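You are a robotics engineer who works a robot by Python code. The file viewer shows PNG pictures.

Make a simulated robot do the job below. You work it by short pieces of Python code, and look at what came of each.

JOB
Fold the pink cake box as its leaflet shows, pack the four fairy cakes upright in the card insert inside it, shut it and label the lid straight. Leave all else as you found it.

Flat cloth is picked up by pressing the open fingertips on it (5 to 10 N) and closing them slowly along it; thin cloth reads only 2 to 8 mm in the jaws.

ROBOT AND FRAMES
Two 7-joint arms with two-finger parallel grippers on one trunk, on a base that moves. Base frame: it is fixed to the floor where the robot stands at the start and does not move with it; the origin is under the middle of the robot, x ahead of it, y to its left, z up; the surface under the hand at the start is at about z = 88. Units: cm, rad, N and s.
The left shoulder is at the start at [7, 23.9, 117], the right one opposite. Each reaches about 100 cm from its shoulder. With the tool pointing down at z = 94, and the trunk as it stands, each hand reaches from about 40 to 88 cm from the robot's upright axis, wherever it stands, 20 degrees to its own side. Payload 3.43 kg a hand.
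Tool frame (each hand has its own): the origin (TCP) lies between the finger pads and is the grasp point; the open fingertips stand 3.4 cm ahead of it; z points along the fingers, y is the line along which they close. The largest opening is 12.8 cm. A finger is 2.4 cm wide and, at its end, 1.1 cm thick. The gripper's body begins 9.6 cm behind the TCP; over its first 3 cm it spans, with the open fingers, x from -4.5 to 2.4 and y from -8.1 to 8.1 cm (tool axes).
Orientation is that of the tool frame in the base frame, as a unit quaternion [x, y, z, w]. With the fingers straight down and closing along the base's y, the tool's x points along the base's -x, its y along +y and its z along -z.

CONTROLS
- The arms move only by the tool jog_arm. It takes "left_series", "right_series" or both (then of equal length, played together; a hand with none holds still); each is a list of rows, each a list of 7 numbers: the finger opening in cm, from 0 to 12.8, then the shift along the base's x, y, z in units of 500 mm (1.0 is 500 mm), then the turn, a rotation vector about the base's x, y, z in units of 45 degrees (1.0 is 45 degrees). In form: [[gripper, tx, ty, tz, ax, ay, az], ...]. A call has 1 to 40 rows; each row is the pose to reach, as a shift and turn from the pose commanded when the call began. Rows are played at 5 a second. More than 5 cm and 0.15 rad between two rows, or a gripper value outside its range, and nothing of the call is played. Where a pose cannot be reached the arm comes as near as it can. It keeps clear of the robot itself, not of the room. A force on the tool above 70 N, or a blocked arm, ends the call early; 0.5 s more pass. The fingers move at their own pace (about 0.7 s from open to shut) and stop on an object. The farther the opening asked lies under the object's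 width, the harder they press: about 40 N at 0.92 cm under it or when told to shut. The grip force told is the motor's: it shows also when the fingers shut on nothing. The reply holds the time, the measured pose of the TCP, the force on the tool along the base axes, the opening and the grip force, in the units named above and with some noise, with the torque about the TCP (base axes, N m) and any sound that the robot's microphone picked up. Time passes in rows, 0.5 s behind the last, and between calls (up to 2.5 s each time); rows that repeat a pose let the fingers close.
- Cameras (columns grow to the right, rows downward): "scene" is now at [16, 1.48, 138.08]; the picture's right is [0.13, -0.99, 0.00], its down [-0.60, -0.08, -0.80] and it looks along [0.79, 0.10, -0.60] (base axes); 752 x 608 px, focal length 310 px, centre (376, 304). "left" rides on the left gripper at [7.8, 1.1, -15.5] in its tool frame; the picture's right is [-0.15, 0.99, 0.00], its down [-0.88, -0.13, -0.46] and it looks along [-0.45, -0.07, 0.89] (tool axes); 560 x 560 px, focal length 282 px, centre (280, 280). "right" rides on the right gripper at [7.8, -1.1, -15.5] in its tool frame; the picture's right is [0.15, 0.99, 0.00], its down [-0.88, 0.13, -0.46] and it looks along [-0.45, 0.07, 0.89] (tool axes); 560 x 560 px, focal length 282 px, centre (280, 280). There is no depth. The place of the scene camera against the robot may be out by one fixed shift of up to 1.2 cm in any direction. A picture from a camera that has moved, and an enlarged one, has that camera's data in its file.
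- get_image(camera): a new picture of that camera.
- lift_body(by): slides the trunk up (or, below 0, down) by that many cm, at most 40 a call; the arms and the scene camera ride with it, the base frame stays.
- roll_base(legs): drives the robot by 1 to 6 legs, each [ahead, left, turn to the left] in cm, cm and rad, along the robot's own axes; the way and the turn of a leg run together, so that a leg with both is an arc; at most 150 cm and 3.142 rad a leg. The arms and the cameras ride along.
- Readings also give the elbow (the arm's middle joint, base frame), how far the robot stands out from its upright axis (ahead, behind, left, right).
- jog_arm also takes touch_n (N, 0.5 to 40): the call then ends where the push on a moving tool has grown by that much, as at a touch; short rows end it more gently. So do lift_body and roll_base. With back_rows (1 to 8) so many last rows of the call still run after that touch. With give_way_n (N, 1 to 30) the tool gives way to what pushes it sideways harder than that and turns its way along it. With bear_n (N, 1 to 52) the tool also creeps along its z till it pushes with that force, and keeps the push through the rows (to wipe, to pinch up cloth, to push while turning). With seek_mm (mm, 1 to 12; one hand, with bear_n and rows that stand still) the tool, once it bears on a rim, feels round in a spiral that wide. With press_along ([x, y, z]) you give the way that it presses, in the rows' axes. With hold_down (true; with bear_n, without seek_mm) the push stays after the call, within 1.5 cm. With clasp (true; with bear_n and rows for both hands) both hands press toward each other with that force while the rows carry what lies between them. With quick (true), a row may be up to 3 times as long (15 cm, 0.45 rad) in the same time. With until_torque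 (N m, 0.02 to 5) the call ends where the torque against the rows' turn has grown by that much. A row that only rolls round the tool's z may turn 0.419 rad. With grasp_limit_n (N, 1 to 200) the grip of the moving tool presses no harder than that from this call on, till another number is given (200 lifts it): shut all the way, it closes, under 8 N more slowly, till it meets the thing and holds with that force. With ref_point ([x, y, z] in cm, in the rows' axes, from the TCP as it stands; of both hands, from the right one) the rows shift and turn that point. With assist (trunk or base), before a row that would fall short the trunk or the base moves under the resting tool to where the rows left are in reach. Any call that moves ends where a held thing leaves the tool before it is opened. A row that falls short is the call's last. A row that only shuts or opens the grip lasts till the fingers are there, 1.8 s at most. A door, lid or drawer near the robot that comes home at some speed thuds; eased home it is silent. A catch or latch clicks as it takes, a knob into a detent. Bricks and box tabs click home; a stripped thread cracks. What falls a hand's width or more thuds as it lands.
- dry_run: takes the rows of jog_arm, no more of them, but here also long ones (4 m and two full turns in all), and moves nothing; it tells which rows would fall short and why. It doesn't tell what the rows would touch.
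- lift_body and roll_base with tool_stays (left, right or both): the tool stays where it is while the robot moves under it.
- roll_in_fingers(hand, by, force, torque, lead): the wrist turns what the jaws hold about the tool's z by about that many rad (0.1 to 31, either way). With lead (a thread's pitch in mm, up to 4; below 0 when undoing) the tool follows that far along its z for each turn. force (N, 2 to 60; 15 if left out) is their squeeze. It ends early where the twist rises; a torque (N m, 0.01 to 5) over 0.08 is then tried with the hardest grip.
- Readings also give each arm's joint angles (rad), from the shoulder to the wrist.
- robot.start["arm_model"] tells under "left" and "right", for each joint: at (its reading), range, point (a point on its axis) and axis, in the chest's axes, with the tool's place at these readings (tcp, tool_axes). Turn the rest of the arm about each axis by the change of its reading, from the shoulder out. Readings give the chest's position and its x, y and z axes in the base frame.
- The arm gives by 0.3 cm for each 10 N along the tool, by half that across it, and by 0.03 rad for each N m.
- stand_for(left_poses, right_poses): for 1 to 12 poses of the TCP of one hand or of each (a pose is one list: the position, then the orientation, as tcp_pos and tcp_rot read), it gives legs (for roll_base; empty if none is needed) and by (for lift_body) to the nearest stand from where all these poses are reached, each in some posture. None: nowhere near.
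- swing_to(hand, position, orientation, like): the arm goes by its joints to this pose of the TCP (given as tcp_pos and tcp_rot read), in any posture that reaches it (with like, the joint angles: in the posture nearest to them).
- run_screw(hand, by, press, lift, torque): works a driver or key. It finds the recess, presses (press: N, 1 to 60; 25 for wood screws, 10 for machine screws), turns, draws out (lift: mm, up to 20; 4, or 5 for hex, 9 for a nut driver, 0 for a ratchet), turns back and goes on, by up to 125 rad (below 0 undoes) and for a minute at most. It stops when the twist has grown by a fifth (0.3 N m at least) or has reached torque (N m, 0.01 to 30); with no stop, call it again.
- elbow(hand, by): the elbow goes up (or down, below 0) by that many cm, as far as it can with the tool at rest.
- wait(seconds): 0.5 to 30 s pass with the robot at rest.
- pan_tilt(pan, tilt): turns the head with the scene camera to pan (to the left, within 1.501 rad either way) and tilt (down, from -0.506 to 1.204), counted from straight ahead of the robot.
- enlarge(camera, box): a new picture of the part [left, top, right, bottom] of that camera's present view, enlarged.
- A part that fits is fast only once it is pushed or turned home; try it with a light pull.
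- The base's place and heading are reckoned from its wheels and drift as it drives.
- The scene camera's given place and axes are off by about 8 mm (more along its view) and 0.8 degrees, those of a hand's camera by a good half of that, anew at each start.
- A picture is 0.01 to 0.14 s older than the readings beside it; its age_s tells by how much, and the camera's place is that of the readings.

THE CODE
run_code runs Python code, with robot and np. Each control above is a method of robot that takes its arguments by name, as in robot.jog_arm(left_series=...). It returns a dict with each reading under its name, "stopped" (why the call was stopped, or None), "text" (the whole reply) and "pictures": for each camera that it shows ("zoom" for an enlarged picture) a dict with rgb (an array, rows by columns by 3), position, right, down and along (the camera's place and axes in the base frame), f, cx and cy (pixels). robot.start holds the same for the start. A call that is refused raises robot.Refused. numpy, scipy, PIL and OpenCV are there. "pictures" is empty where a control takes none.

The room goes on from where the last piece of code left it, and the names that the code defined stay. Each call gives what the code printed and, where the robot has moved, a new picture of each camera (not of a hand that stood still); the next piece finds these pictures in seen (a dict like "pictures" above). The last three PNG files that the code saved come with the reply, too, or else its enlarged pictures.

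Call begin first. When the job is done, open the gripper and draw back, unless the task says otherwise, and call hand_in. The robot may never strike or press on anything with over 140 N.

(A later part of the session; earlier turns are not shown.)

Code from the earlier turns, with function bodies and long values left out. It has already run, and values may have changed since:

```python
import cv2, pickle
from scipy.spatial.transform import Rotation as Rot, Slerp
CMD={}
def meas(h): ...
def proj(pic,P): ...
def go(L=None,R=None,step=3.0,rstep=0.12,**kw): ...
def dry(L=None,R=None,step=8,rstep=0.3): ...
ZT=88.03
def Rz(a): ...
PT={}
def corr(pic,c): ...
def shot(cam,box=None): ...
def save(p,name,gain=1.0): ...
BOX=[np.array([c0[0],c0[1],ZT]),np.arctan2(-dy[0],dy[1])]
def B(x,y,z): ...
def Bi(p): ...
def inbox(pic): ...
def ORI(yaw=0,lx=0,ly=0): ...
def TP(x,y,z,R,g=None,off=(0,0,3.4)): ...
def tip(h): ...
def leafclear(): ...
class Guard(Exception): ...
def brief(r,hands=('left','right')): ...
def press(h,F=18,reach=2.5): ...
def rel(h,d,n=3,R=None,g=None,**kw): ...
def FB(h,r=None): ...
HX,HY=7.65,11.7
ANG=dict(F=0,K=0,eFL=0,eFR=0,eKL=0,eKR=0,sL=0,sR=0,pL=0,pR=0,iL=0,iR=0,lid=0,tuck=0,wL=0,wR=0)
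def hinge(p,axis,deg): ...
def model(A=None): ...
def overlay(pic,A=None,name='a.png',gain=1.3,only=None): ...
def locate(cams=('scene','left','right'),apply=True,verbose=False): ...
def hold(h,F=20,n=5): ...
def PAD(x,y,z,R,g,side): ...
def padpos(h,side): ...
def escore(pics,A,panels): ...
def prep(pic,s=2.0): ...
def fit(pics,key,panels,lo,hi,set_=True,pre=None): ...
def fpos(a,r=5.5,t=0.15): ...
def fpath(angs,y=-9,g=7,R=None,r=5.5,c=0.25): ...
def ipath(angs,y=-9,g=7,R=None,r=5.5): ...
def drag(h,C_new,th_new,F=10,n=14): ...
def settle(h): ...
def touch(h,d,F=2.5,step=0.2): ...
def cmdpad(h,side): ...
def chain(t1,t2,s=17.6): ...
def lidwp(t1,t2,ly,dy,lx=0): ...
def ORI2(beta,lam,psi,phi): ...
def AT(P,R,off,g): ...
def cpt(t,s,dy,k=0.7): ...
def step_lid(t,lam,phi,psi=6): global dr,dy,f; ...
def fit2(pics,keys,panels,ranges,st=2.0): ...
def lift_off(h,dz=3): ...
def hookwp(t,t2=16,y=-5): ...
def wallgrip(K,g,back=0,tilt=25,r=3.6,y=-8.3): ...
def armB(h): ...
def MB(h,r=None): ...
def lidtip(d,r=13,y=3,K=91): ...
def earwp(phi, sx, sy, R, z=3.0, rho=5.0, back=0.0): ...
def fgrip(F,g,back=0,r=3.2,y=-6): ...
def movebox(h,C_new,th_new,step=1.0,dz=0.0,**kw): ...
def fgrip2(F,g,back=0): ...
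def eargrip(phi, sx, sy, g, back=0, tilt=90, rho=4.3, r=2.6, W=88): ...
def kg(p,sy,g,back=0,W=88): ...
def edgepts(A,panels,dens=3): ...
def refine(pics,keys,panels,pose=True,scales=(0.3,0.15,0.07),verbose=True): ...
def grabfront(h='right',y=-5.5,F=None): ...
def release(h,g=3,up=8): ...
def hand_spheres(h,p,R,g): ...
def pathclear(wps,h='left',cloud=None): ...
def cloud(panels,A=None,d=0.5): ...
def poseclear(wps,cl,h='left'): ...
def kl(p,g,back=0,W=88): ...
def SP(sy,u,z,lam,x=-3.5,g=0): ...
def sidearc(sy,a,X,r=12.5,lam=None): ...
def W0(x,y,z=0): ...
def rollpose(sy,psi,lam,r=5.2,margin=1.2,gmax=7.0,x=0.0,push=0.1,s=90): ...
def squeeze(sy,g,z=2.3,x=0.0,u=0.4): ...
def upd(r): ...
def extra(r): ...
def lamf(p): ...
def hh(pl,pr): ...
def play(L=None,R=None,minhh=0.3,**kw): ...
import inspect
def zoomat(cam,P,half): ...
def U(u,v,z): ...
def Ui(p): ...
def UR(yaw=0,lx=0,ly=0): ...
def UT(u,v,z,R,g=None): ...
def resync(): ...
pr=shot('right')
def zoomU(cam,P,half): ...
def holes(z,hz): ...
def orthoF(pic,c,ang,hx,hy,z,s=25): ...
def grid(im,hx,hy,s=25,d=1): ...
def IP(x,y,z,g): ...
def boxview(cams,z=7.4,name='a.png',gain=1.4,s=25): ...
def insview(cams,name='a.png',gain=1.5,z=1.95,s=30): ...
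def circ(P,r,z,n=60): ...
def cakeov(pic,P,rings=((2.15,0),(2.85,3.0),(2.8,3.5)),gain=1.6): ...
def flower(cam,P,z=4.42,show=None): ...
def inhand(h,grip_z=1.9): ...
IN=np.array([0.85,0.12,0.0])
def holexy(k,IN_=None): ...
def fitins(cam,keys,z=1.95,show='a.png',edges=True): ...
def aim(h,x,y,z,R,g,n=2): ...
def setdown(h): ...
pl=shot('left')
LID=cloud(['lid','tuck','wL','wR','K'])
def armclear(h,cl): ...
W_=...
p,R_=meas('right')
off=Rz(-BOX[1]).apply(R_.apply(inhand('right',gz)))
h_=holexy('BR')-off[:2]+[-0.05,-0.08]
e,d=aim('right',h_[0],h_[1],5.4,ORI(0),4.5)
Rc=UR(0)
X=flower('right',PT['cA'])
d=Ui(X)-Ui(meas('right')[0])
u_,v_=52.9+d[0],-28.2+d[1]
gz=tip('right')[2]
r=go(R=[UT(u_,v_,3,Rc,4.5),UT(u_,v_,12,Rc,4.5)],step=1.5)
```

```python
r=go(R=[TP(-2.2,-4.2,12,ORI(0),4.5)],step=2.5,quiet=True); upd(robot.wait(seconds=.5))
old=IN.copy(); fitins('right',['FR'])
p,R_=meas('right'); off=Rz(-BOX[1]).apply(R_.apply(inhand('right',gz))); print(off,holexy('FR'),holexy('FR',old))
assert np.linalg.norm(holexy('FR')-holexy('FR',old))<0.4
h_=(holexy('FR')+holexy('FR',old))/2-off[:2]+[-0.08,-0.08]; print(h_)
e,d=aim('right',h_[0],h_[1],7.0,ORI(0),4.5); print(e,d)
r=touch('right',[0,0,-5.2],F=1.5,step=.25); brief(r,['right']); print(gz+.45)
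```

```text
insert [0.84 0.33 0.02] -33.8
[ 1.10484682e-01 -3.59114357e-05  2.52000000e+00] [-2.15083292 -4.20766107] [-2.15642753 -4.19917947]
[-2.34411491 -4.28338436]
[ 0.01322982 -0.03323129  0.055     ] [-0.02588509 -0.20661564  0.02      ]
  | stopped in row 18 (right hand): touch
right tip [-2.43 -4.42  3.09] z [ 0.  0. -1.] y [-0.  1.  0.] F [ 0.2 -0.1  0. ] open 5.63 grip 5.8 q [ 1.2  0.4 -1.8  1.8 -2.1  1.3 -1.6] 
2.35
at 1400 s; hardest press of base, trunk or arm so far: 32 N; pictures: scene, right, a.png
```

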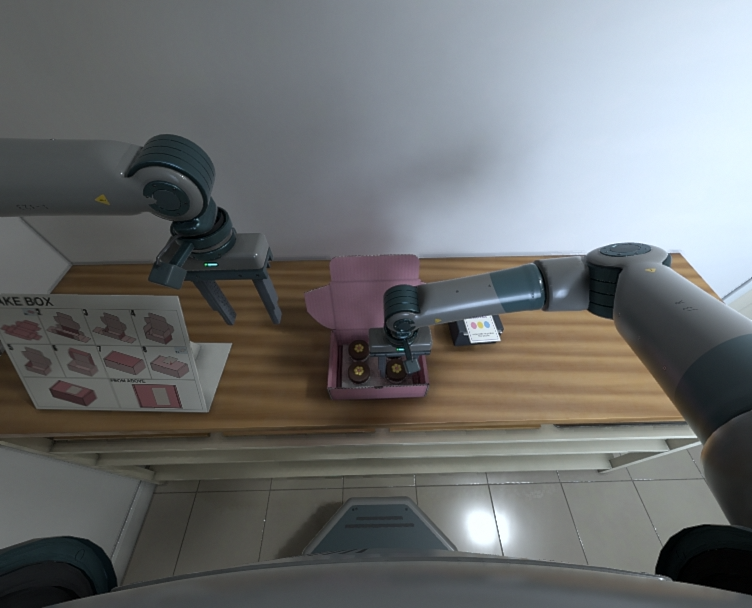

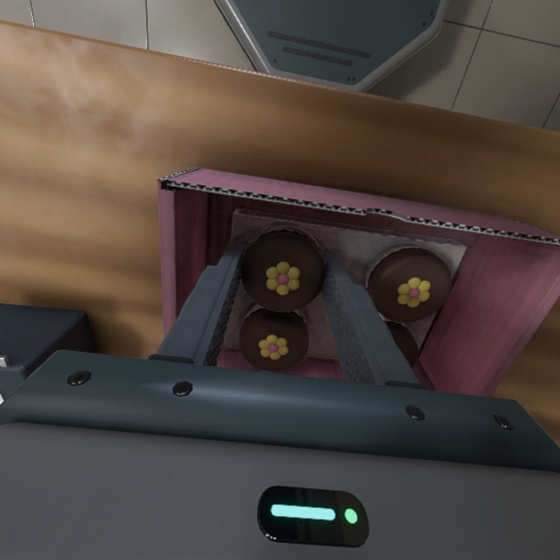

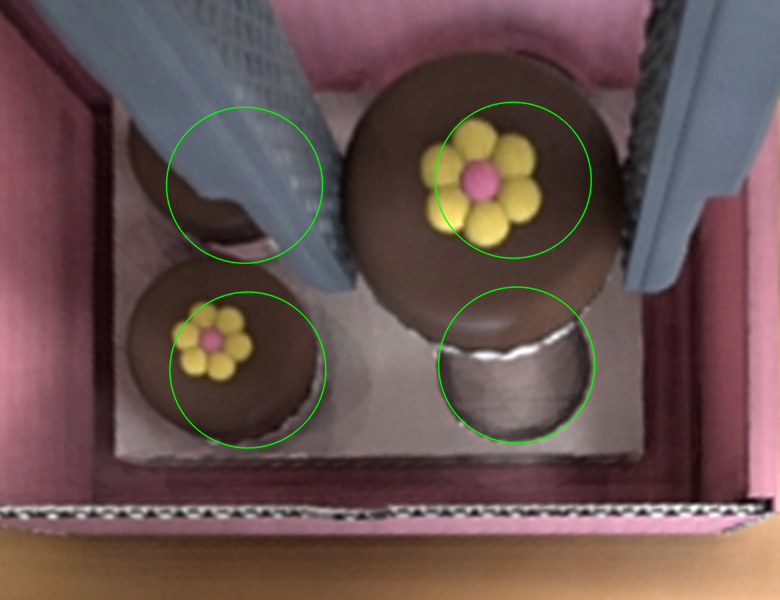

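```python
rel('right',[0.2,0.25,0.1],n=3); upd(robot.wait(seconds=.5)); print(tip('right'))
r=touch('right',[0,0,-1.3],F=1.8,step=.2); brief(r,['right'])
if tip('right')[2]<2.6:
    setdown('right')
    r=go(R=[TP(-1,-3,13,ORI(0),11)],quiet=True); upd(robot.wait(seconds=.5))
    for k in ('BL','FL','BR','FR'): print(k,Bi(flower('right',B(*holexy(k),4.8),z=4.85)).round(2),holexy(k).round(2))
    save(zoomat('right',(0,0,2),150),'a.png',1.6)
```

```text
[-2.34 -4.21  3.36]
  | stopped in row 7 (right hand): touch
right tip [-2.14 -4.3   2.37] z [ 0.  0. -1.] y [-0.  1.  0.] F [ 0.1 -0.6 -0.3] open 5.63 grip 6.6 q [ 1.1  0.4 -1.8  1.8 -2.1  1.3 -1.6] 
set [-2.15 -4.32  2.37] [-0.2 -0.1  1.1]
BL [3.9  4.73 4.85] [3.84 4.87]
FL [-2.32  4.81  4.85] [-2.32  4.75]
BR [ 3.82 -4.15  4.85] [ 4.01 -4.09]
FR [-2.26 -4.16  4.85] [-2.15 -4.21]
at 1409 s; hardest press of base, trunk or arm so far: 32 N; pictures: scene, right, a.png
```

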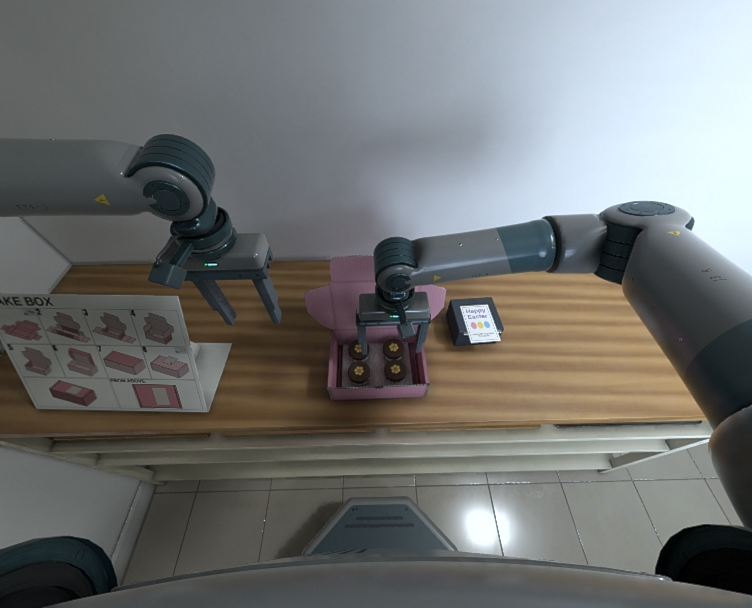

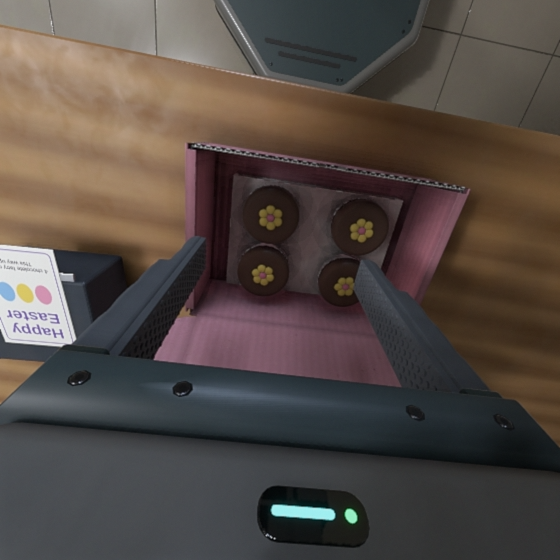

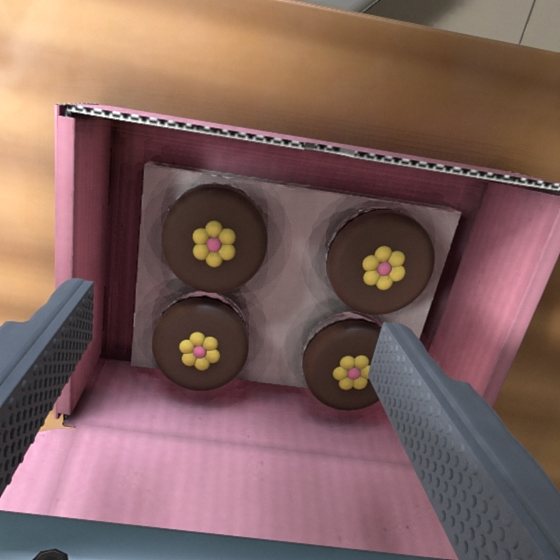

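```python
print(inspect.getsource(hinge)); print(HX,HY)
r=go(L=[TP(-9,14,20,ORI(-15,-25,0),8)],R=[TP(-3,-8,16,ORI(0),8),TP(-9,-14,20,ORI(15,-25,0),8)]); upd(robot.wait(seconds=.5))
pl=shot('left'); pr=shot('right'); ps=shot('scene')
overlay(pl,name='a.png',only=['lid','tuck','w','F','sL','sR']); overlay(pr,name='b.png',only=['lid','tuck','w','F','sL','sR'])
```

```text
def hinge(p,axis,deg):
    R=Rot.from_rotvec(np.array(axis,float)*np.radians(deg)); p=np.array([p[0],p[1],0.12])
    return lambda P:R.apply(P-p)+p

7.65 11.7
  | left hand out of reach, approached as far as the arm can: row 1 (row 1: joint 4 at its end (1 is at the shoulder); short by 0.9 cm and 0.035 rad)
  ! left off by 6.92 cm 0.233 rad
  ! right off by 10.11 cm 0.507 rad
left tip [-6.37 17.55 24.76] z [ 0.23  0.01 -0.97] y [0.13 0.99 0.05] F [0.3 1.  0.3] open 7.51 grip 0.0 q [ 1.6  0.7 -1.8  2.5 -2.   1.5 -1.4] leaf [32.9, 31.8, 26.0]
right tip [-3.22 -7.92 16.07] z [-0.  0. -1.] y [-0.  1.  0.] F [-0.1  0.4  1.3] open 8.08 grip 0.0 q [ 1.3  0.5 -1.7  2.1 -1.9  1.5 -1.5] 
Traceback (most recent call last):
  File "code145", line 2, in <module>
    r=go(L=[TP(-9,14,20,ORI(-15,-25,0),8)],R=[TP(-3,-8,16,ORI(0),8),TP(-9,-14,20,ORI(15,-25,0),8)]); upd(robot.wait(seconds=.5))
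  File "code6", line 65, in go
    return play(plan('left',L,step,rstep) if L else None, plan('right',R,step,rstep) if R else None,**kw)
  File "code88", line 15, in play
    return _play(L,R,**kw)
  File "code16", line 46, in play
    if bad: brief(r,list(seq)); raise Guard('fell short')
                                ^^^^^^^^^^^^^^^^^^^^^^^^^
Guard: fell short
at 1411 s; hardest press of base, trunk or arm so far: 32 N; pictures: scene, right, left
```

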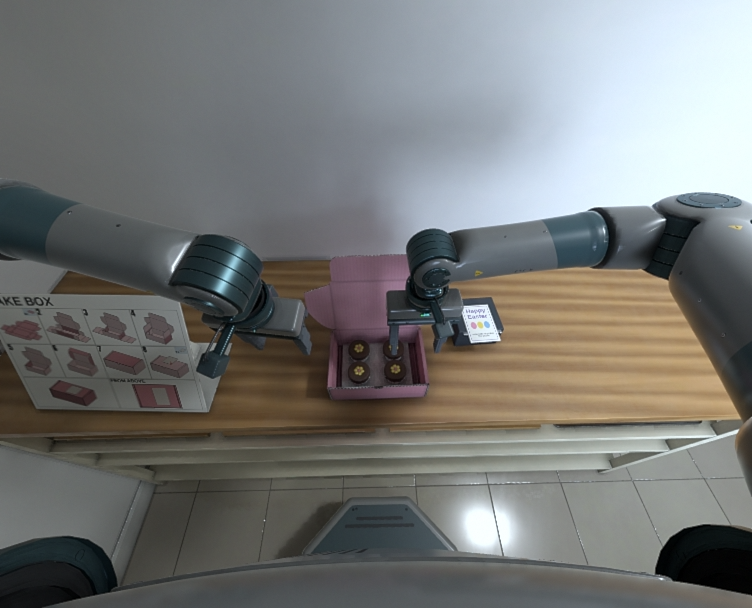

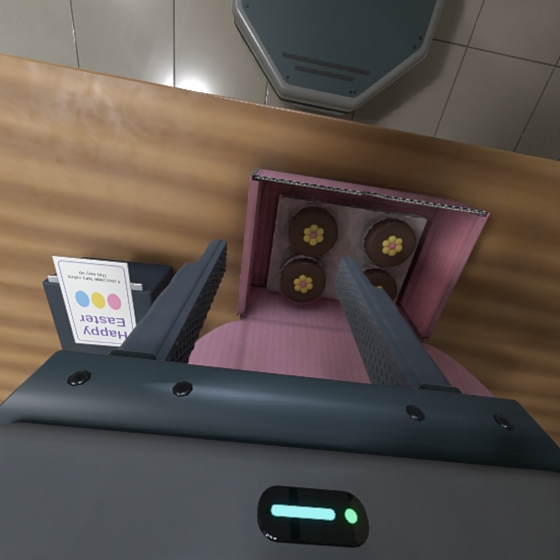

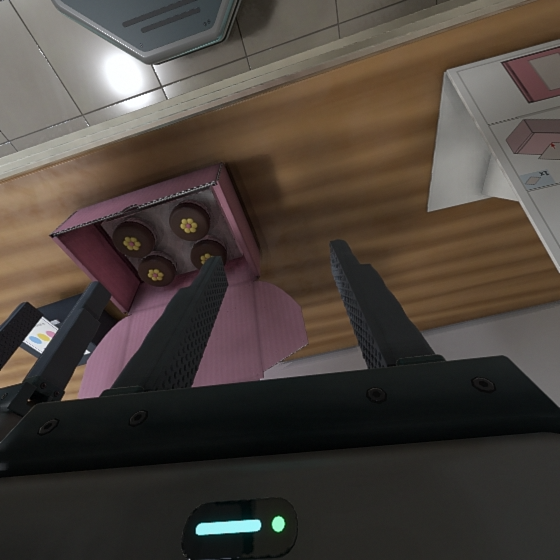

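```python
r=upd(robot.roll_base(legs=[[-7.5,0,0.0]])); print(extra(r)); resync(); print(Ui([*r['robot x, y, heading'][:2],ZT]),r['robot x, y, heading'])
r=go(L=[TP(-3,15,20,ORI(-15,-22,0),9)],R=[TP(-3,-15,20,ORI(15,-22,0),9)]); upd(robot.wait(seconds=.5))
pl=shot('left'); pr=shot('right'); ps=shot('scene')
overlay(pl,name='a.png',only=['lid','tuck','w','F','sL','sR']); overlay(pr,name='b.png',only=['lid','tuck','w','F','sL','sR'])
```

```text
[]
[ 0.88968099 -4.94263773  0.        ] [-2.11, -27.88, 0.088]
left tip [-3.02 14.82 19.94] z [ 0.37  0.   -0.93] y [0.24 0.97 0.1 ] F [-0.2  1.1  0.3] open 8.93 grip 0.1 q [ 1.5  0.6 -1.9  2.3 -2.2  1.4 -1.6] leaf [33.2, 30.8, 26.8]
right tip [ -3.16 -15.22  20.11] z [ 0.38 -0.   -0.93] y [-0.24  0.97 -0.1 ] F [-0.1  0.  -0.2] open 8.95 grip 0.0 q [ 1.4  0.7 -1.8  2.2 -2.3  1.4 -1.8]
at 1416 s; hardest press of base, trunk or arm so far: 32 N; pictures: scene, right, left, a.png, b.png
```

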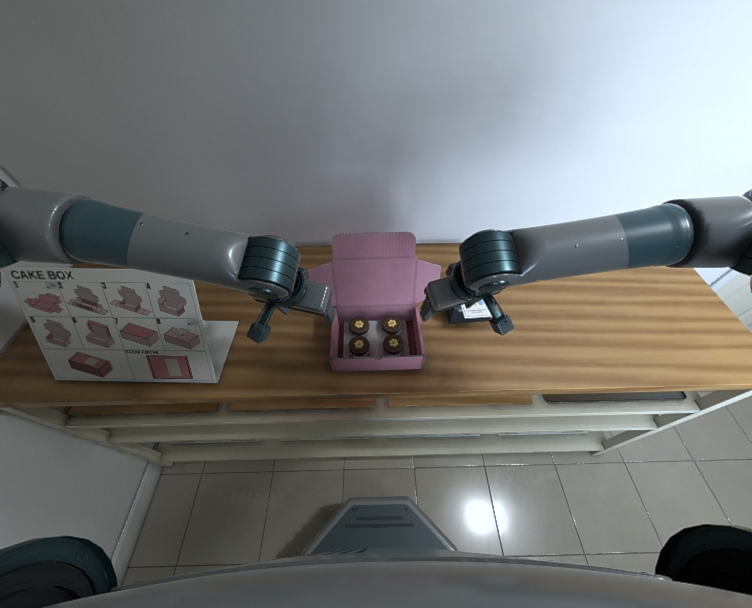

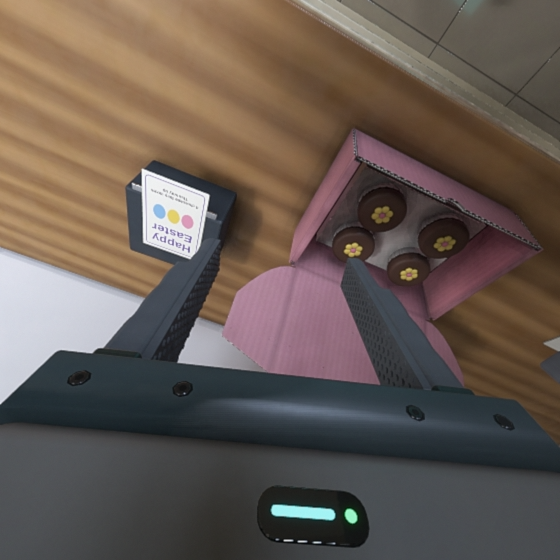

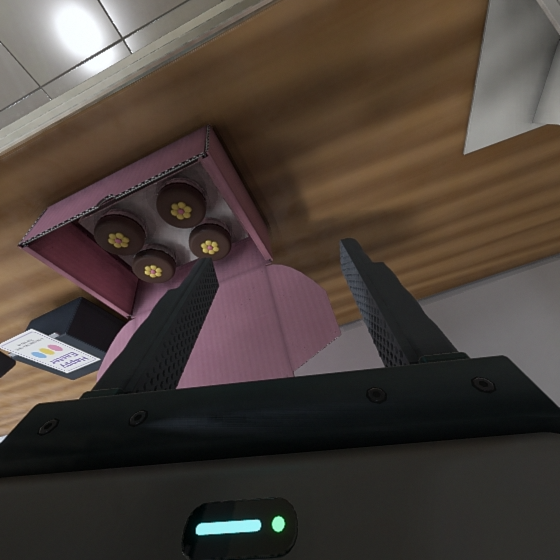

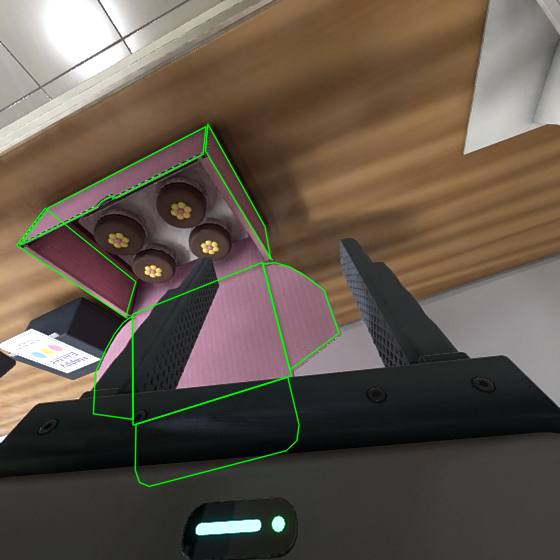

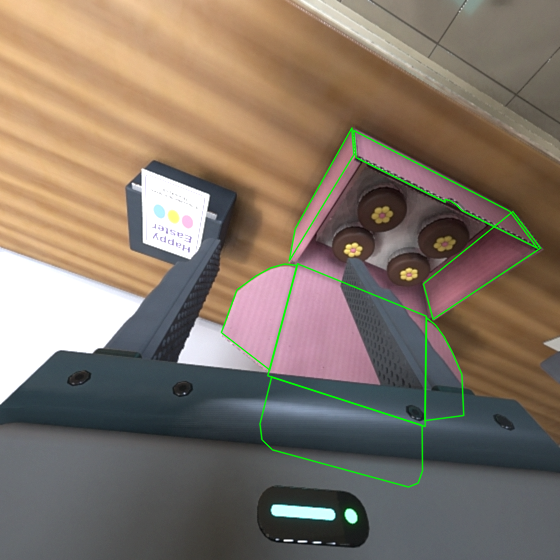

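```python
refine([pl,pr],['K','lid','wL','wR'],['lid','wL','wR','F','sL','sR'],pose=True)
YH=np.array([0,1.,0])
def lidfr(A=None):
    a=dict(ANG); a.update(A or {}); k=np.radians(a['K']); t=k+np.radians(a['lid'])
    return np.array([HX+7.1*np.cos(k),0,0.12+7.1*np.sin(k)]),np.array([np.cos(t),0,np.sin(t)]),np.array([-np.sin(t),0,np.cos(t)])
def mk(P,z,x,g,back=0):
    z=z/np.linalg.norm(z); x=x-z*(x@z); x/=np.linalg.norm(x)
    R=Rz(BOX[1])*Rot.from_matrix(np.c_[x,np.cross(z,x),z]); return (B(*P)-R.apply([0,0,3.4+back]),R,g)
def wingpose(s,beta,g,back=0,skew=40,w=3.8,r=8.0,A=None,dP=(0,0,0)):
    H,e,n=lidfr(A); b=np.radians(beta); k=np.radians(skew); d=s*YH*np.cos(b)+n*np.sin(b)
    return mk(H+r*e+s*10.4*YH+w*d+np.array(dP),-(np.sin(k)*d+np.cos(k)*e),-np.cos(k)*d+np.sin(k)*e,g,back)
def tuckpose(gam,g,back=0,skew=25,t=3.6,y=-6.3,A=None,cam=1,dP=(0,0,0)):
    H,e,n=lidfr(A); b=np.radians(gam); k=np.radians(skew); d=e*np.cos(b)+n*np.sin(b)
    return mk(H+14.8*e+t*d+y*YH+np.array(dP),np.cos(k)*YH-np.sin(k)*d,cam*(np.cos(k)*d+np.sin(k)*YH),g,back)
LID=cloud(['lid','tuck','wL','wR','K','sL','sR','F'])
WL=[TP(-2,22,28,ORI(30,-5,10),6),TP(6,24,27,ORI(80,5,25),4),wingpose(1,0,4,9),wingpose(1,0,4,0)]
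print('leaf',pathclear(WL),'lid',pathclear(WL[:3],'left',LID)); dry(L=WL)
for cam in (1,-1):
    WR=[TP(-1,-24,26,ORI(-40*cam,0,-25),6),tuckpose(0,4,12,cam=cam),tuckpose(0,4,0,cam=cam)]+[tuckpose(a,0,cam=cam) for a in (30,60,90,115)]
    print(cam,pathclear(WR[:2],'right',LID)); dry(R=WR)
print([round(hh(wingpose(1,0,0),tuckpose(a,0)),1) for a in (0,60,115)])
```

```text
refine [ 0.13  0.13 -0.13] {'K': 89.0, 'lid': -15.9, 'wL': 0.7, 'wR': -1.8}
leaf 10.6 lid 4.8
every row is in reach
1 8.4
right hand would fall short: row 19 (row 19: joint 7 at its end (1 is at the shoulder); short by 0.3 cm and 0.07 rad; another posture of the arm reaches the last pose; with assist the robot looks for a place from which the rows are in reach)
-1 8.4
right hand would fall short: row 3, 4, 5, 6, 7, 8, 9, 10, 11, 12, 13, 14, 15, 16, 17 (row 3: joint 7 at its end (1 is at the shoulder); short by 0.6 cm and 0.035 rad; another posture of the arm reaches the last pose; with assist the robot looks for a place from which the rows are in reach)
[np.float64(21.7), np.float64(21.0), np.float64(20.1)]
at 1416 s; hardest press of base, trunk or arm so far: 32 N; pictures: scene
```

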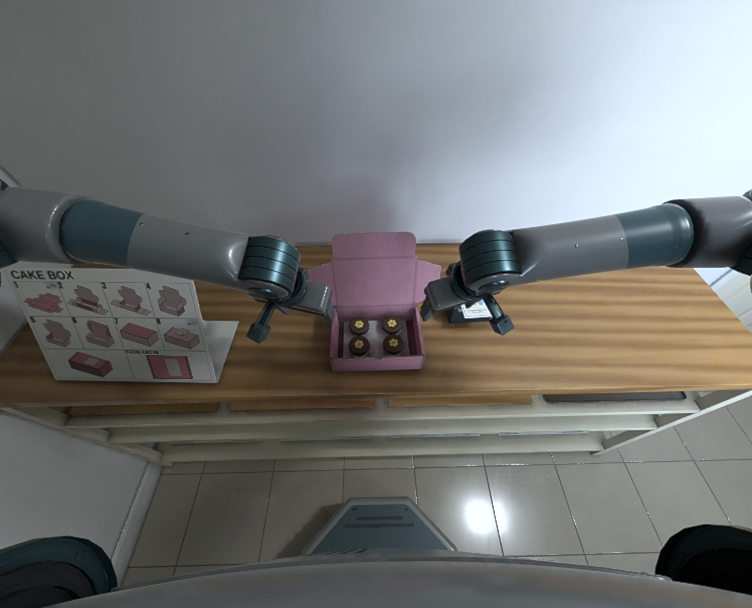

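```python
r=go(L=WL[:3],R=[TP(-1,-24,26,ORI(-40,0,-25),6),tuckpose(0,4,12),tuckpose(0,4,7)]); upd(robot.wait(seconds=.5))
print(Ui(r['right_elbow']),Ui(r['left_elbow']))
for sk in (0,12,25,40):
    print(sk,end=' '); dry(R=[tuckpose(0,4,7,skew=sk),tuckpose(0,4,0,skew=sk)]+[tuckpose(a,0,skew=sk) for a in (30,60,90,105,120)])
pl=shot('left'); pr=shot('right')
overlay(pl,name='a.png',only=['lid','tuck','w','F','sL','sR']); overlay(pr,name='b.png',only=['lid','tuck','w','F','sL','sR'])
```

```text
left tip [11.99 20.03 21.42] z [-0.22 -0.64 -0.74] y [-0.96 -0.    0.29] F [ 1.9 -0.4  0. ] open 4.1 grip 0.0 q [ 1.3  0.6 -1.5  1.  -0.9  1.4 -1.2] leaf [29.1, 17.3, 16.1]
right tip [ 13.82 -12.71  27.53] z [-0.13  0.9  -0.41] y [ 0.96  0.   -0.29] F [ 0.3  0.2 -0.4] open 3.96 grip 0.0 q [ 1.2  0.6 -1.4  0.9 -0.6  1.3 -1.3] 
[ 43.38571844 -49.28428183  45.6       ] [43.57982058 42.18470977 48.52      ]
0 right hand would fall short: row 10, 11 (row 10: joint 7 at its end (1 is at the shoulder); short by 0.1 cm and 0.052 rad; another posture of the arm reaches the last pose; with assist the robot looks for a place from which the rows are in reach)
12 right hand would fall short: row 10 (row 10: joint 7 at its end (1 is at the shoulder); short by 0.9 cm and 0.227 rad; another posture of the arm reaches the last pose; with assist the robot looks for a place from which the rows are in reach)
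25 right hand would fall short: row 10 (row 10: joint 7 at its end (1 is at the shoulder); short by 0.7 cm and 0.157 rad; another posture of the arm reaches the last pose; with assist the robot looks for a place from which the rows are in reach)
40 every row is in reach
at 1433 s; hardest press of base, trunk or arm so far: 32 N; pictures: scene, right, left, a.png, b.png
```

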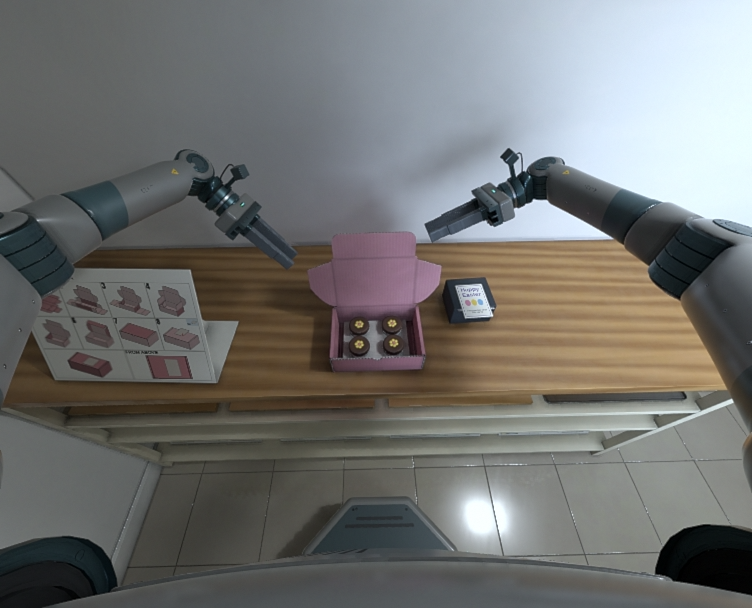

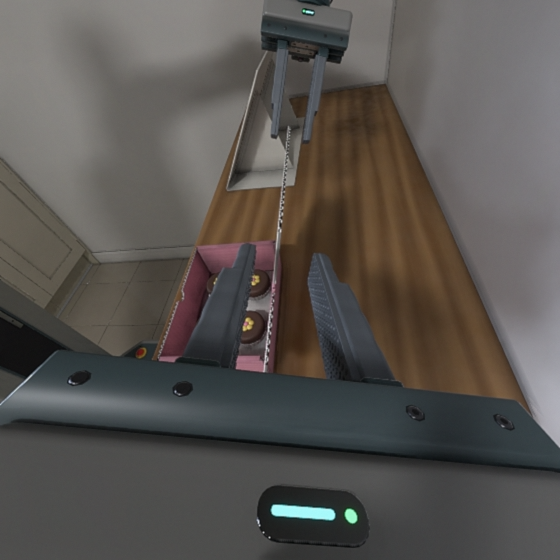

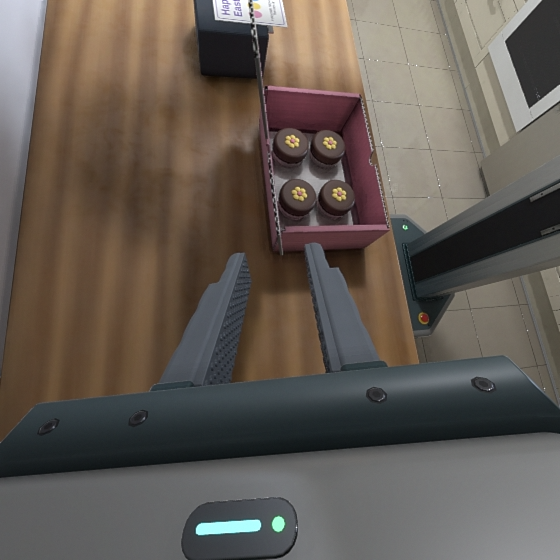

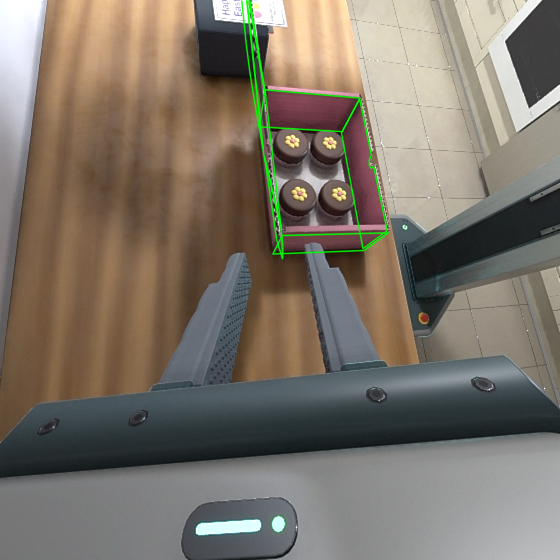

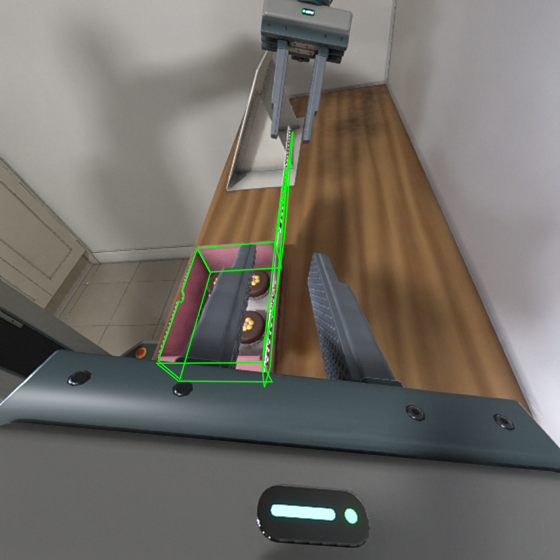

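```python
ANG['lid']=-15.4; ANG['tuck']=1; ANG['wL']=0; ANG['wR']=0
def lidortho(pic,s=28,r0=-2,r1=23,hy=18):
    H,e,n=lidfr(); Rr,Y=np.meshgrid(r1-(np.arange(int((r1-r0)*s))+.5)/s,hy-(np.arange(int(2*hy*s))+.5)/s,indexing='ij')
    P=H+Rr.ravel()[:,None]*e+Y.ravel()[:,None]*YH+0.125*n
    uv=proj(pic,BOX[0]+Rz(BOX[1]).apply(P)).astype(np.float32)
    im=cv2.remap(np.ascontiguousarray(pic['rgb']),uv[:,0].reshape(Rr.shape)-.5,uv[:,1].reshape(Rr.shape)-.5,cv2.INTER_CUBIC)
    im=np.clip(im*1.5,0,255).astype(np.uint8)
    for r_ in (0,14,15,16,21,22):
        for y0,y1 in ((17.5,15),(1,-1),(-15,-17.5)): cv2.line(im,(int((hy-y0)*s),int((r1-r_)*s)),(int((hy-y1)*s),int((r1-r_)*s)),(0,255,0),1)
    for y in (-10.4,10.4,-16.8,16.8): cv2.line(im,(int((hy-y)*s),int((r1-9)*s)),(int((hy-y)*s),int((r1-8)*s)),(0,255,0),1)
    return im
q=zoomat('scene',(11,0,17),75); save(lidortho(q),'a.png')
```

```text
at 1433 s; hardest press of base, trunk or arm so far: 32 N; pictures: a.png
```

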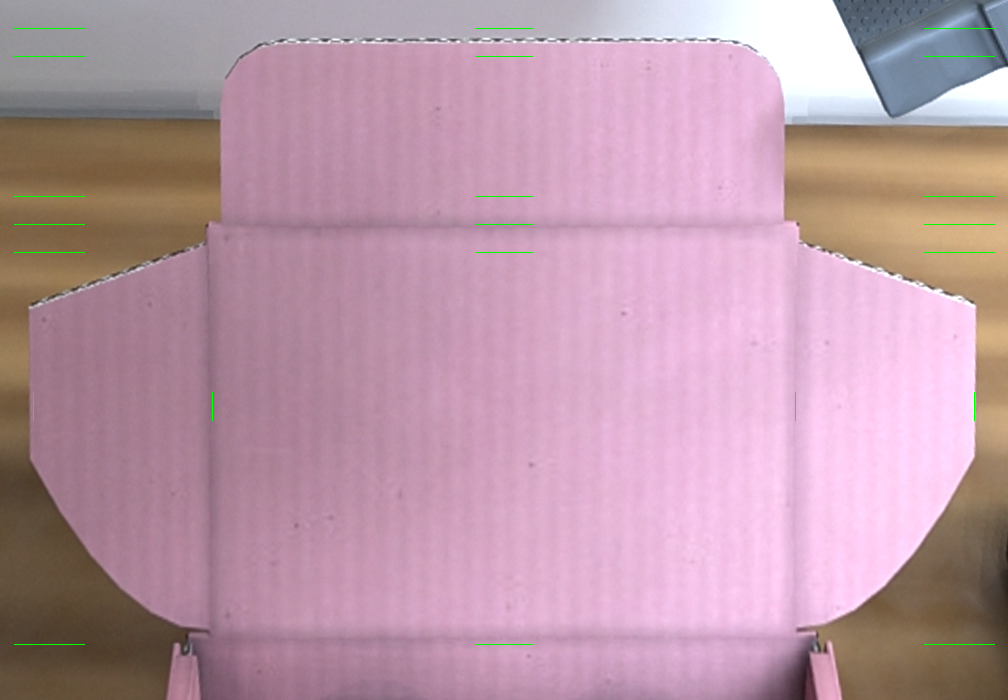

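```python
exec(inspect.getsource(wingpose).replace('10.4*YH','10.47*YH'))
exec(inspect.getsource(tuckpose).replace('14.8*e','14.87*e').replace('skew=25,t=3.6,y=-6.3','skew=40,t=3.2,y=-6.0'))
r=go(L=[wingpose(1,0,3.5,6)],R=[tuckpose(1,3.5,7)],quiet=True)
r=go(L=[wingpose(1,0,3.5,0)],R=[tuckpose(1,3.5,0)],step=1,touch_n=4); upd(robot.wait(seconds=.5))
for h in ('left','right'): print(h,(Rz(-BOX[1]).apply(meas(h)[0]-CMD[h][0])).round(2))
r=go(L=[wingpose(1,0,1.5),wingpose(1,0,.8)]+[wingpose(1,0,0)]*6,grasp_limit_n=25)
r=go(R=[tuckpose(1,1.5),tuckpose(1,.8)]+[tuckpose(1,0)]*6,grasp_limit_n=30); brief(r,['left'])
```

```text
left tip [10.02 14.27 14.61] z [-0.22 -0.64 -0.74] y [-0.96  0.    0.29] F [0.1 0.1 0.1] open 3.49 grip 0.0 q [ 1.2  0.6 -1.5  1.1 -1.   1.2 -1.2] leaf [26.5, 12.5, 16.0]
right tip [12.62 -6.04 24.63] z [-0.18  0.76 -0.62] y [ 0.96  0.   -0.27] F [0.6 0.5 0.9] open 3.53 grip 0.0 q [ 1.3  0.5 -1.5  1.1 -0.8  1.2 -1.2] 
left [-0.   -0.   -0.27]
right [-0.18 -0.02  0.05]
left tip [10.02 14.3  14.58] z [-0.22 -0.64 -0.74] y [-0.96 -0.    0.28] F [-0.3  0.7 -0.7] open 0.26 grip 24.4 q [ 1.2  0.6 -1.5  1.1 -1.   1.2 -1.2] leaf [26.5, 12.5, 15.9]
right tip [12.77 -6.2  24.48] z [-0.17  0.76 -0.62] y [ 0.96  0.   -0.27] F [ 0.9 -1.1  0.9] open 0.2 grip 39.1 q [ 1.3  0.5 -1.5  1.1 -0.8  1.2 -1.2] 
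left tip [10.01 14.3  14.57] z [-0.22 -0.64 -0.74] y [-0.96 -0.    0.28] F [-0.8 -0.5  0.1] open 0.26 grip 24.3 q [ 1.2  0.6 -1.5  1.1 -1.   1.2 -1.2] leaf [26.5, 12.5, 15.9]
at 1445 s; hardest press of base, trunk or arm so far: 32 N; pictures: scene, right, left
```

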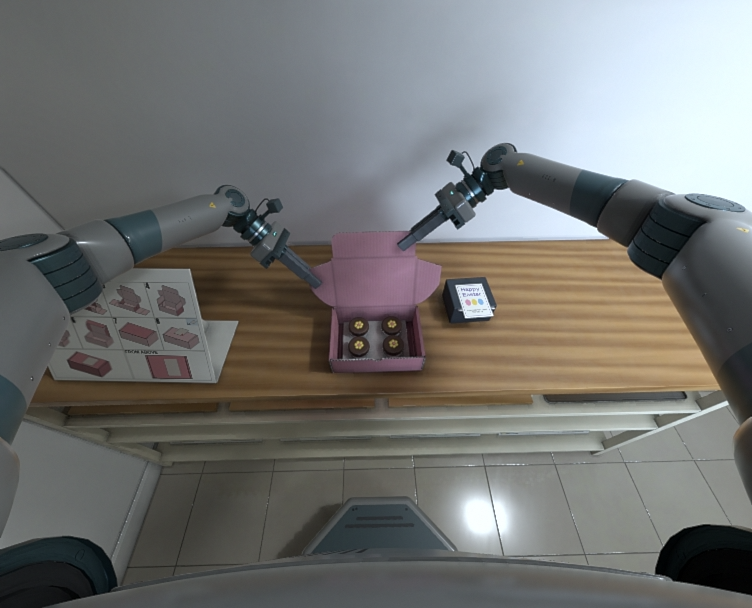

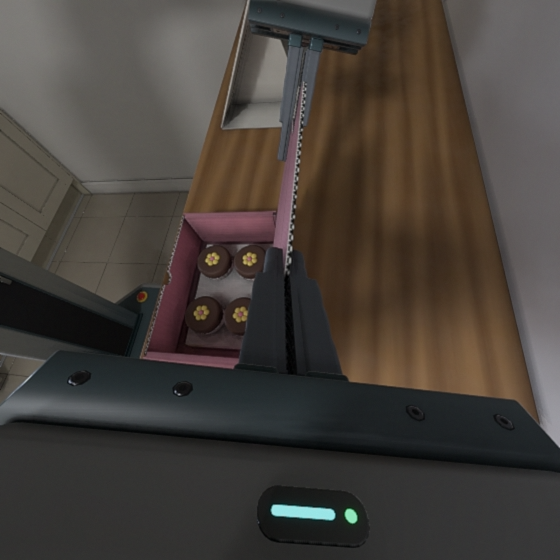

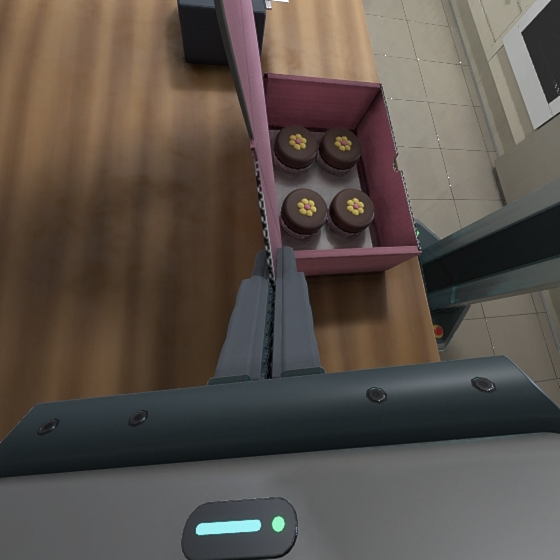

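```python
a0=1
for a1 in (20,45,70):
    r=go(R=[tuckpose(a,0) for a in np.linspace(a0,a1,int((a1-a0)/4)+1)[1:]]+[tuckpose(a1,0)]*2,quiet=True,touch_n=18); a0=a1
    print(a1,tip('right'),FB('right'),MB('right'),FB('left'),MB('left'),r['right_opening'],np.round(r['right_joint angles'],1))
    if r['stopped']: break
```

```text
20 [11.65 -6.14 24.74] [ 0.9 -0.5 -0.6] [-0.05  0.19 -0.22] [-2.1  0.5 -0.1] [ 0.06 -0.28 -0.12] 0.19 [ 1.3  0.6 -1.5  1.4 -1.   0.9 -1.2]
45 [10.49 -6.21 24.41] [1.4 0.2 0.1] [ 0.03  0.2  -0.29] [-1.1 -1.2 -0.9] [ 0.09 -0.42 -0.1 ] 0.19 [ 1.3  0.8 -1.6  1.7 -1.4  0.4 -1.2]
70 [ 9.45 -6.41 23.38] [1.8 2.3 1.9] [ 0.06  0.08 -0.29] [-2.9 -3.2  0.1] [ 0.15 -0.37 -0.12] 0.19 [ 1.   0.8 -1.4  1.9 -2.2  0.2 -0.9]
at 1450 s; hardest press of base, trunk or arm so far: 32 N; pictures: scene, right
```

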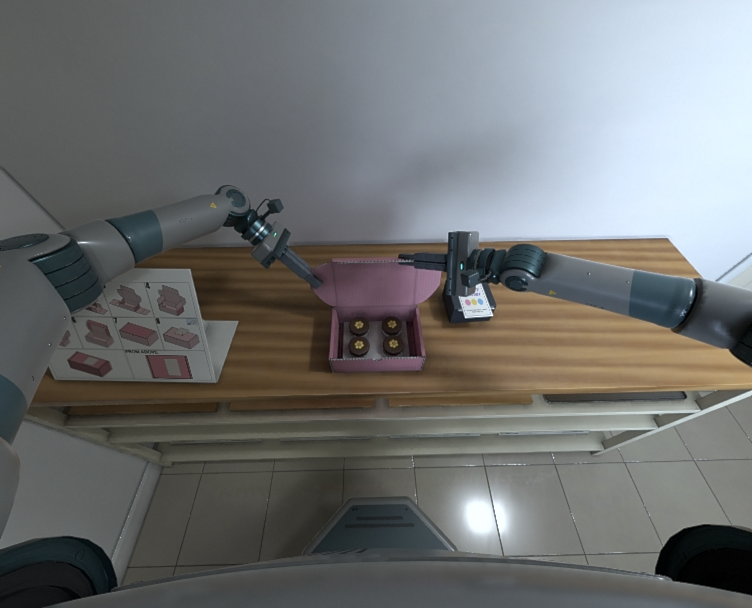

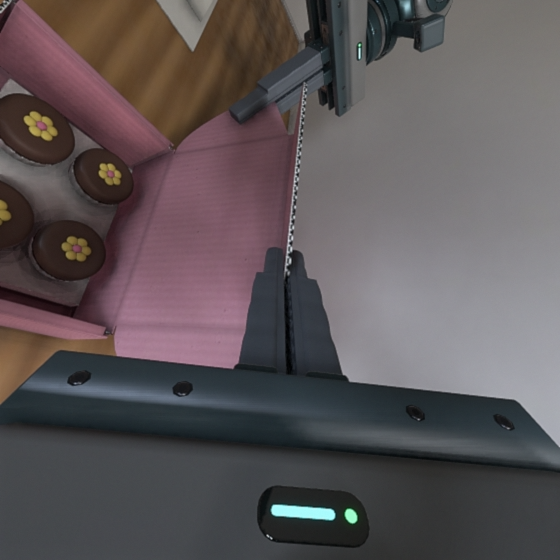

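```python
dry(R=[tuckpose(a,0) for a in (80,90,100,106)])
for a1 in (88,105):
    r=go(R=[tuckpose(a,0) for a in np.linspace(a0,a1,int((a1-a0)/3)+1)[1:]]+[tuckpose(a1,0)]*2,quiet=True,touch_n=18); a0=a1
    print(a1,tip('right'),FB('right'),MB('right'),FB('left'),MB('left'),r['right_opening'],np.round(r['right_joint angles'],1))
    if r['stopped']: break
r=upd(robot.wait(seconds=3)); print(FB('right'),MB('right'),FB('left'),MB('left'))
```

```text
every row is in reach
88 [ 8.91 -6.17 22.79] [3.7 1.9 4.2] [ 0.06 -0.02 -0.31] [-2.4 -2.2 -0.4] [ 0.11 -0.41 -0.14] 0.19 [ 0.7  0.8 -1.1  1.9 -2.5  0.1 -1. ]
105 [ 8.74 -6.31 21.94] [3.7 1.2 4.8] [ 0.08 -0.07 -0.25] [-2.9 -2.1  0.5] [ 0.04 -0.35 -0.12] 0.19 [ 0.5  0.7 -1.   1.7 -2.5 -0.1 -1.4]
[3.  0.6 4.5] [ 0.12 -0.09 -0.24] [-2.6 -2.5  1.1] [ 0.03 -0.38 -0.12]
at 1456 s; hardest press of base, trunk or arm so far: 32 N; pictures: scene, right
```

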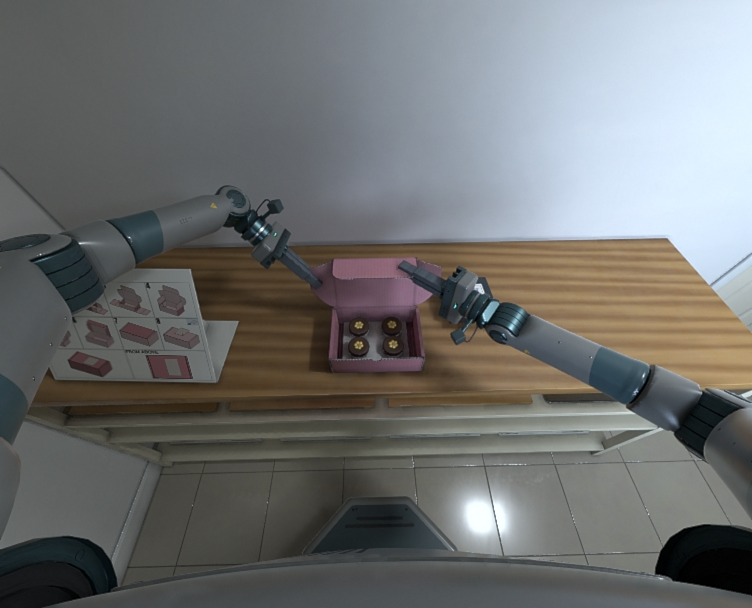

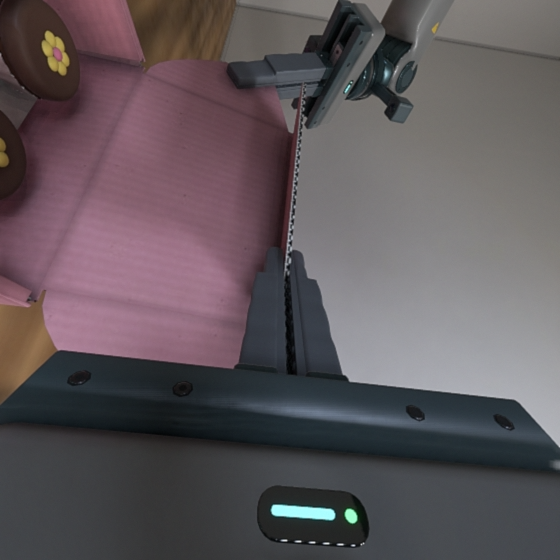

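```python
print(Ui(r['right_elbow']))
for a1 in (92,82,75):
    r=go(R=[tuckpose(a,0) for a in np.linspace(a0,a1,4)[1:]]+[tuckpose(a1,0)]*3,quiet=True); a0=a1
    print(a1,tip('right'),FB('right'),MB('right'),FB('left'),MB('left'),np.round(r['right_joint angles'],1))
r=go(R=[tuckpose(a0,1),tuckpose(a0,2.5),tuckpose(a0,3),tuckpose(a0,3)],quiet=True)
r=go(R=[tuckpose(a0,3,9)],step=1.5); upd(robot.wait(seconds=.5))
pr=shot('right'); ps=shot('scene'); ANG['tuck']=75
refine([pr,ps],['tuck'],['tuck'],pose=False); overlay(pr,name='a.png',only=['lid','tuck','w','F','sL','sR'])
```

```text
[ 26.17038926 -54.64537699  29.03      ]
92 [ 8.86 -6.3  22.38] [3.7 2.2 4.1] [-0.02 -0.18 -0.22] [-2.7 -1.5 -0.1] [ 0.16 -0.29 -0.12] [ 0.6  0.8 -1.   1.8 -2.4  0.1 -1.3]
82 [ 9.04 -6.28 23.01] [2.8 1.8 4.1] [-0.03 -0.18 -0.2 ] [-2.1 -1.6 -0.4] [ 0.22 -0.21 -0.15] [ 0.7  0.8 -1.1  1.9 -2.3  0.2 -1.2]
75 [ 9.29 -6.25 23.22] [2.9 0.9 1.7] [-0.01 -0.12 -0.25] [-2.9 -3.   0. ] [ 0.1  -0.2  -0.13] [ 0.7  0.8 -1.1  1.9 -2.1  0.3 -1.1]
right tip [  4.03 -12.98  26.09] z [ 0.55  0.77 -0.34] y [ 0.52 -0.    0.85] F [-0.1  0.4  0.6] open 3.01 grip 0.0 q [ 0.8  1.  -1.2  2.  -2.   0.2 -1.2] 
refine [0. 0. 0.] {'tuck': 74.3}
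at 1464 s; hardest press of base, trunk or arm so far: 32 N; pictures: scene, right, a.png
```

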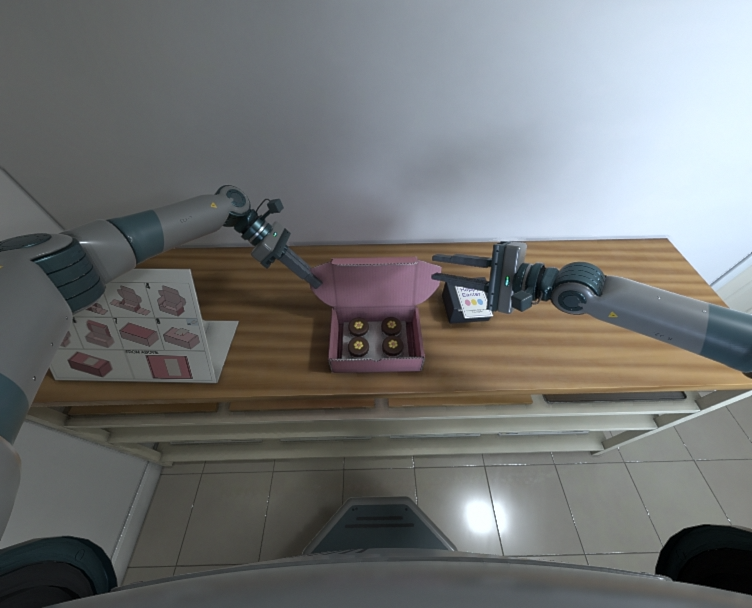

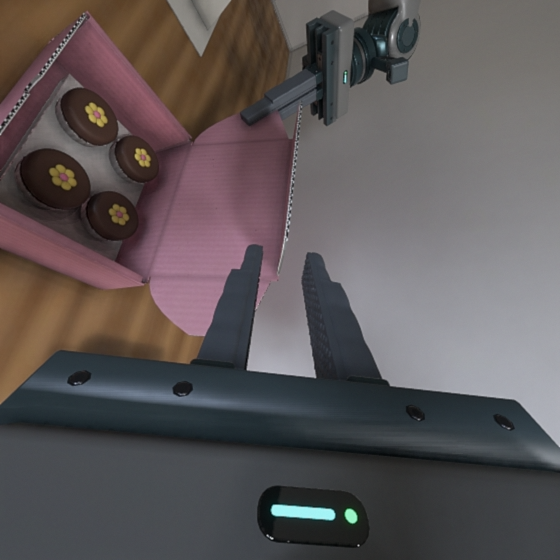

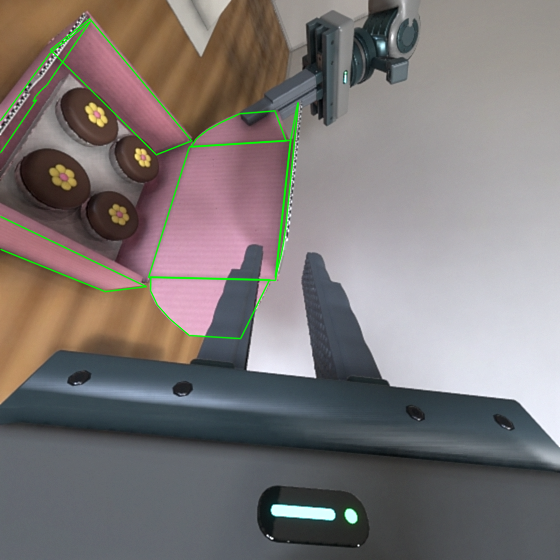

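```python
pl=shot('left'); overlay(pl,name='a.png',only=['lid','tuck','w','F','sL','sR'])
q=zoomat('scene',(0,0,8),75); save(q,'b.png',1.5)
save(np.concatenate([zoomat('left',(-7.6,11.3,5),50)['rgb'],zoomat('left',(-7.6,-11.3,5),40)['rgb']],1),'c.png',1.6)
print(FB('left'),MB('left'),tip('left'))
```

```text
[0.5 0.5 0. ] [ 0.19 -0.08 -0.01] [10.07 14.19 14.75]
at 1464 s; hardest press of base, trunk or arm so far: 32 N; pictures: a.png, b.png, c.png
```

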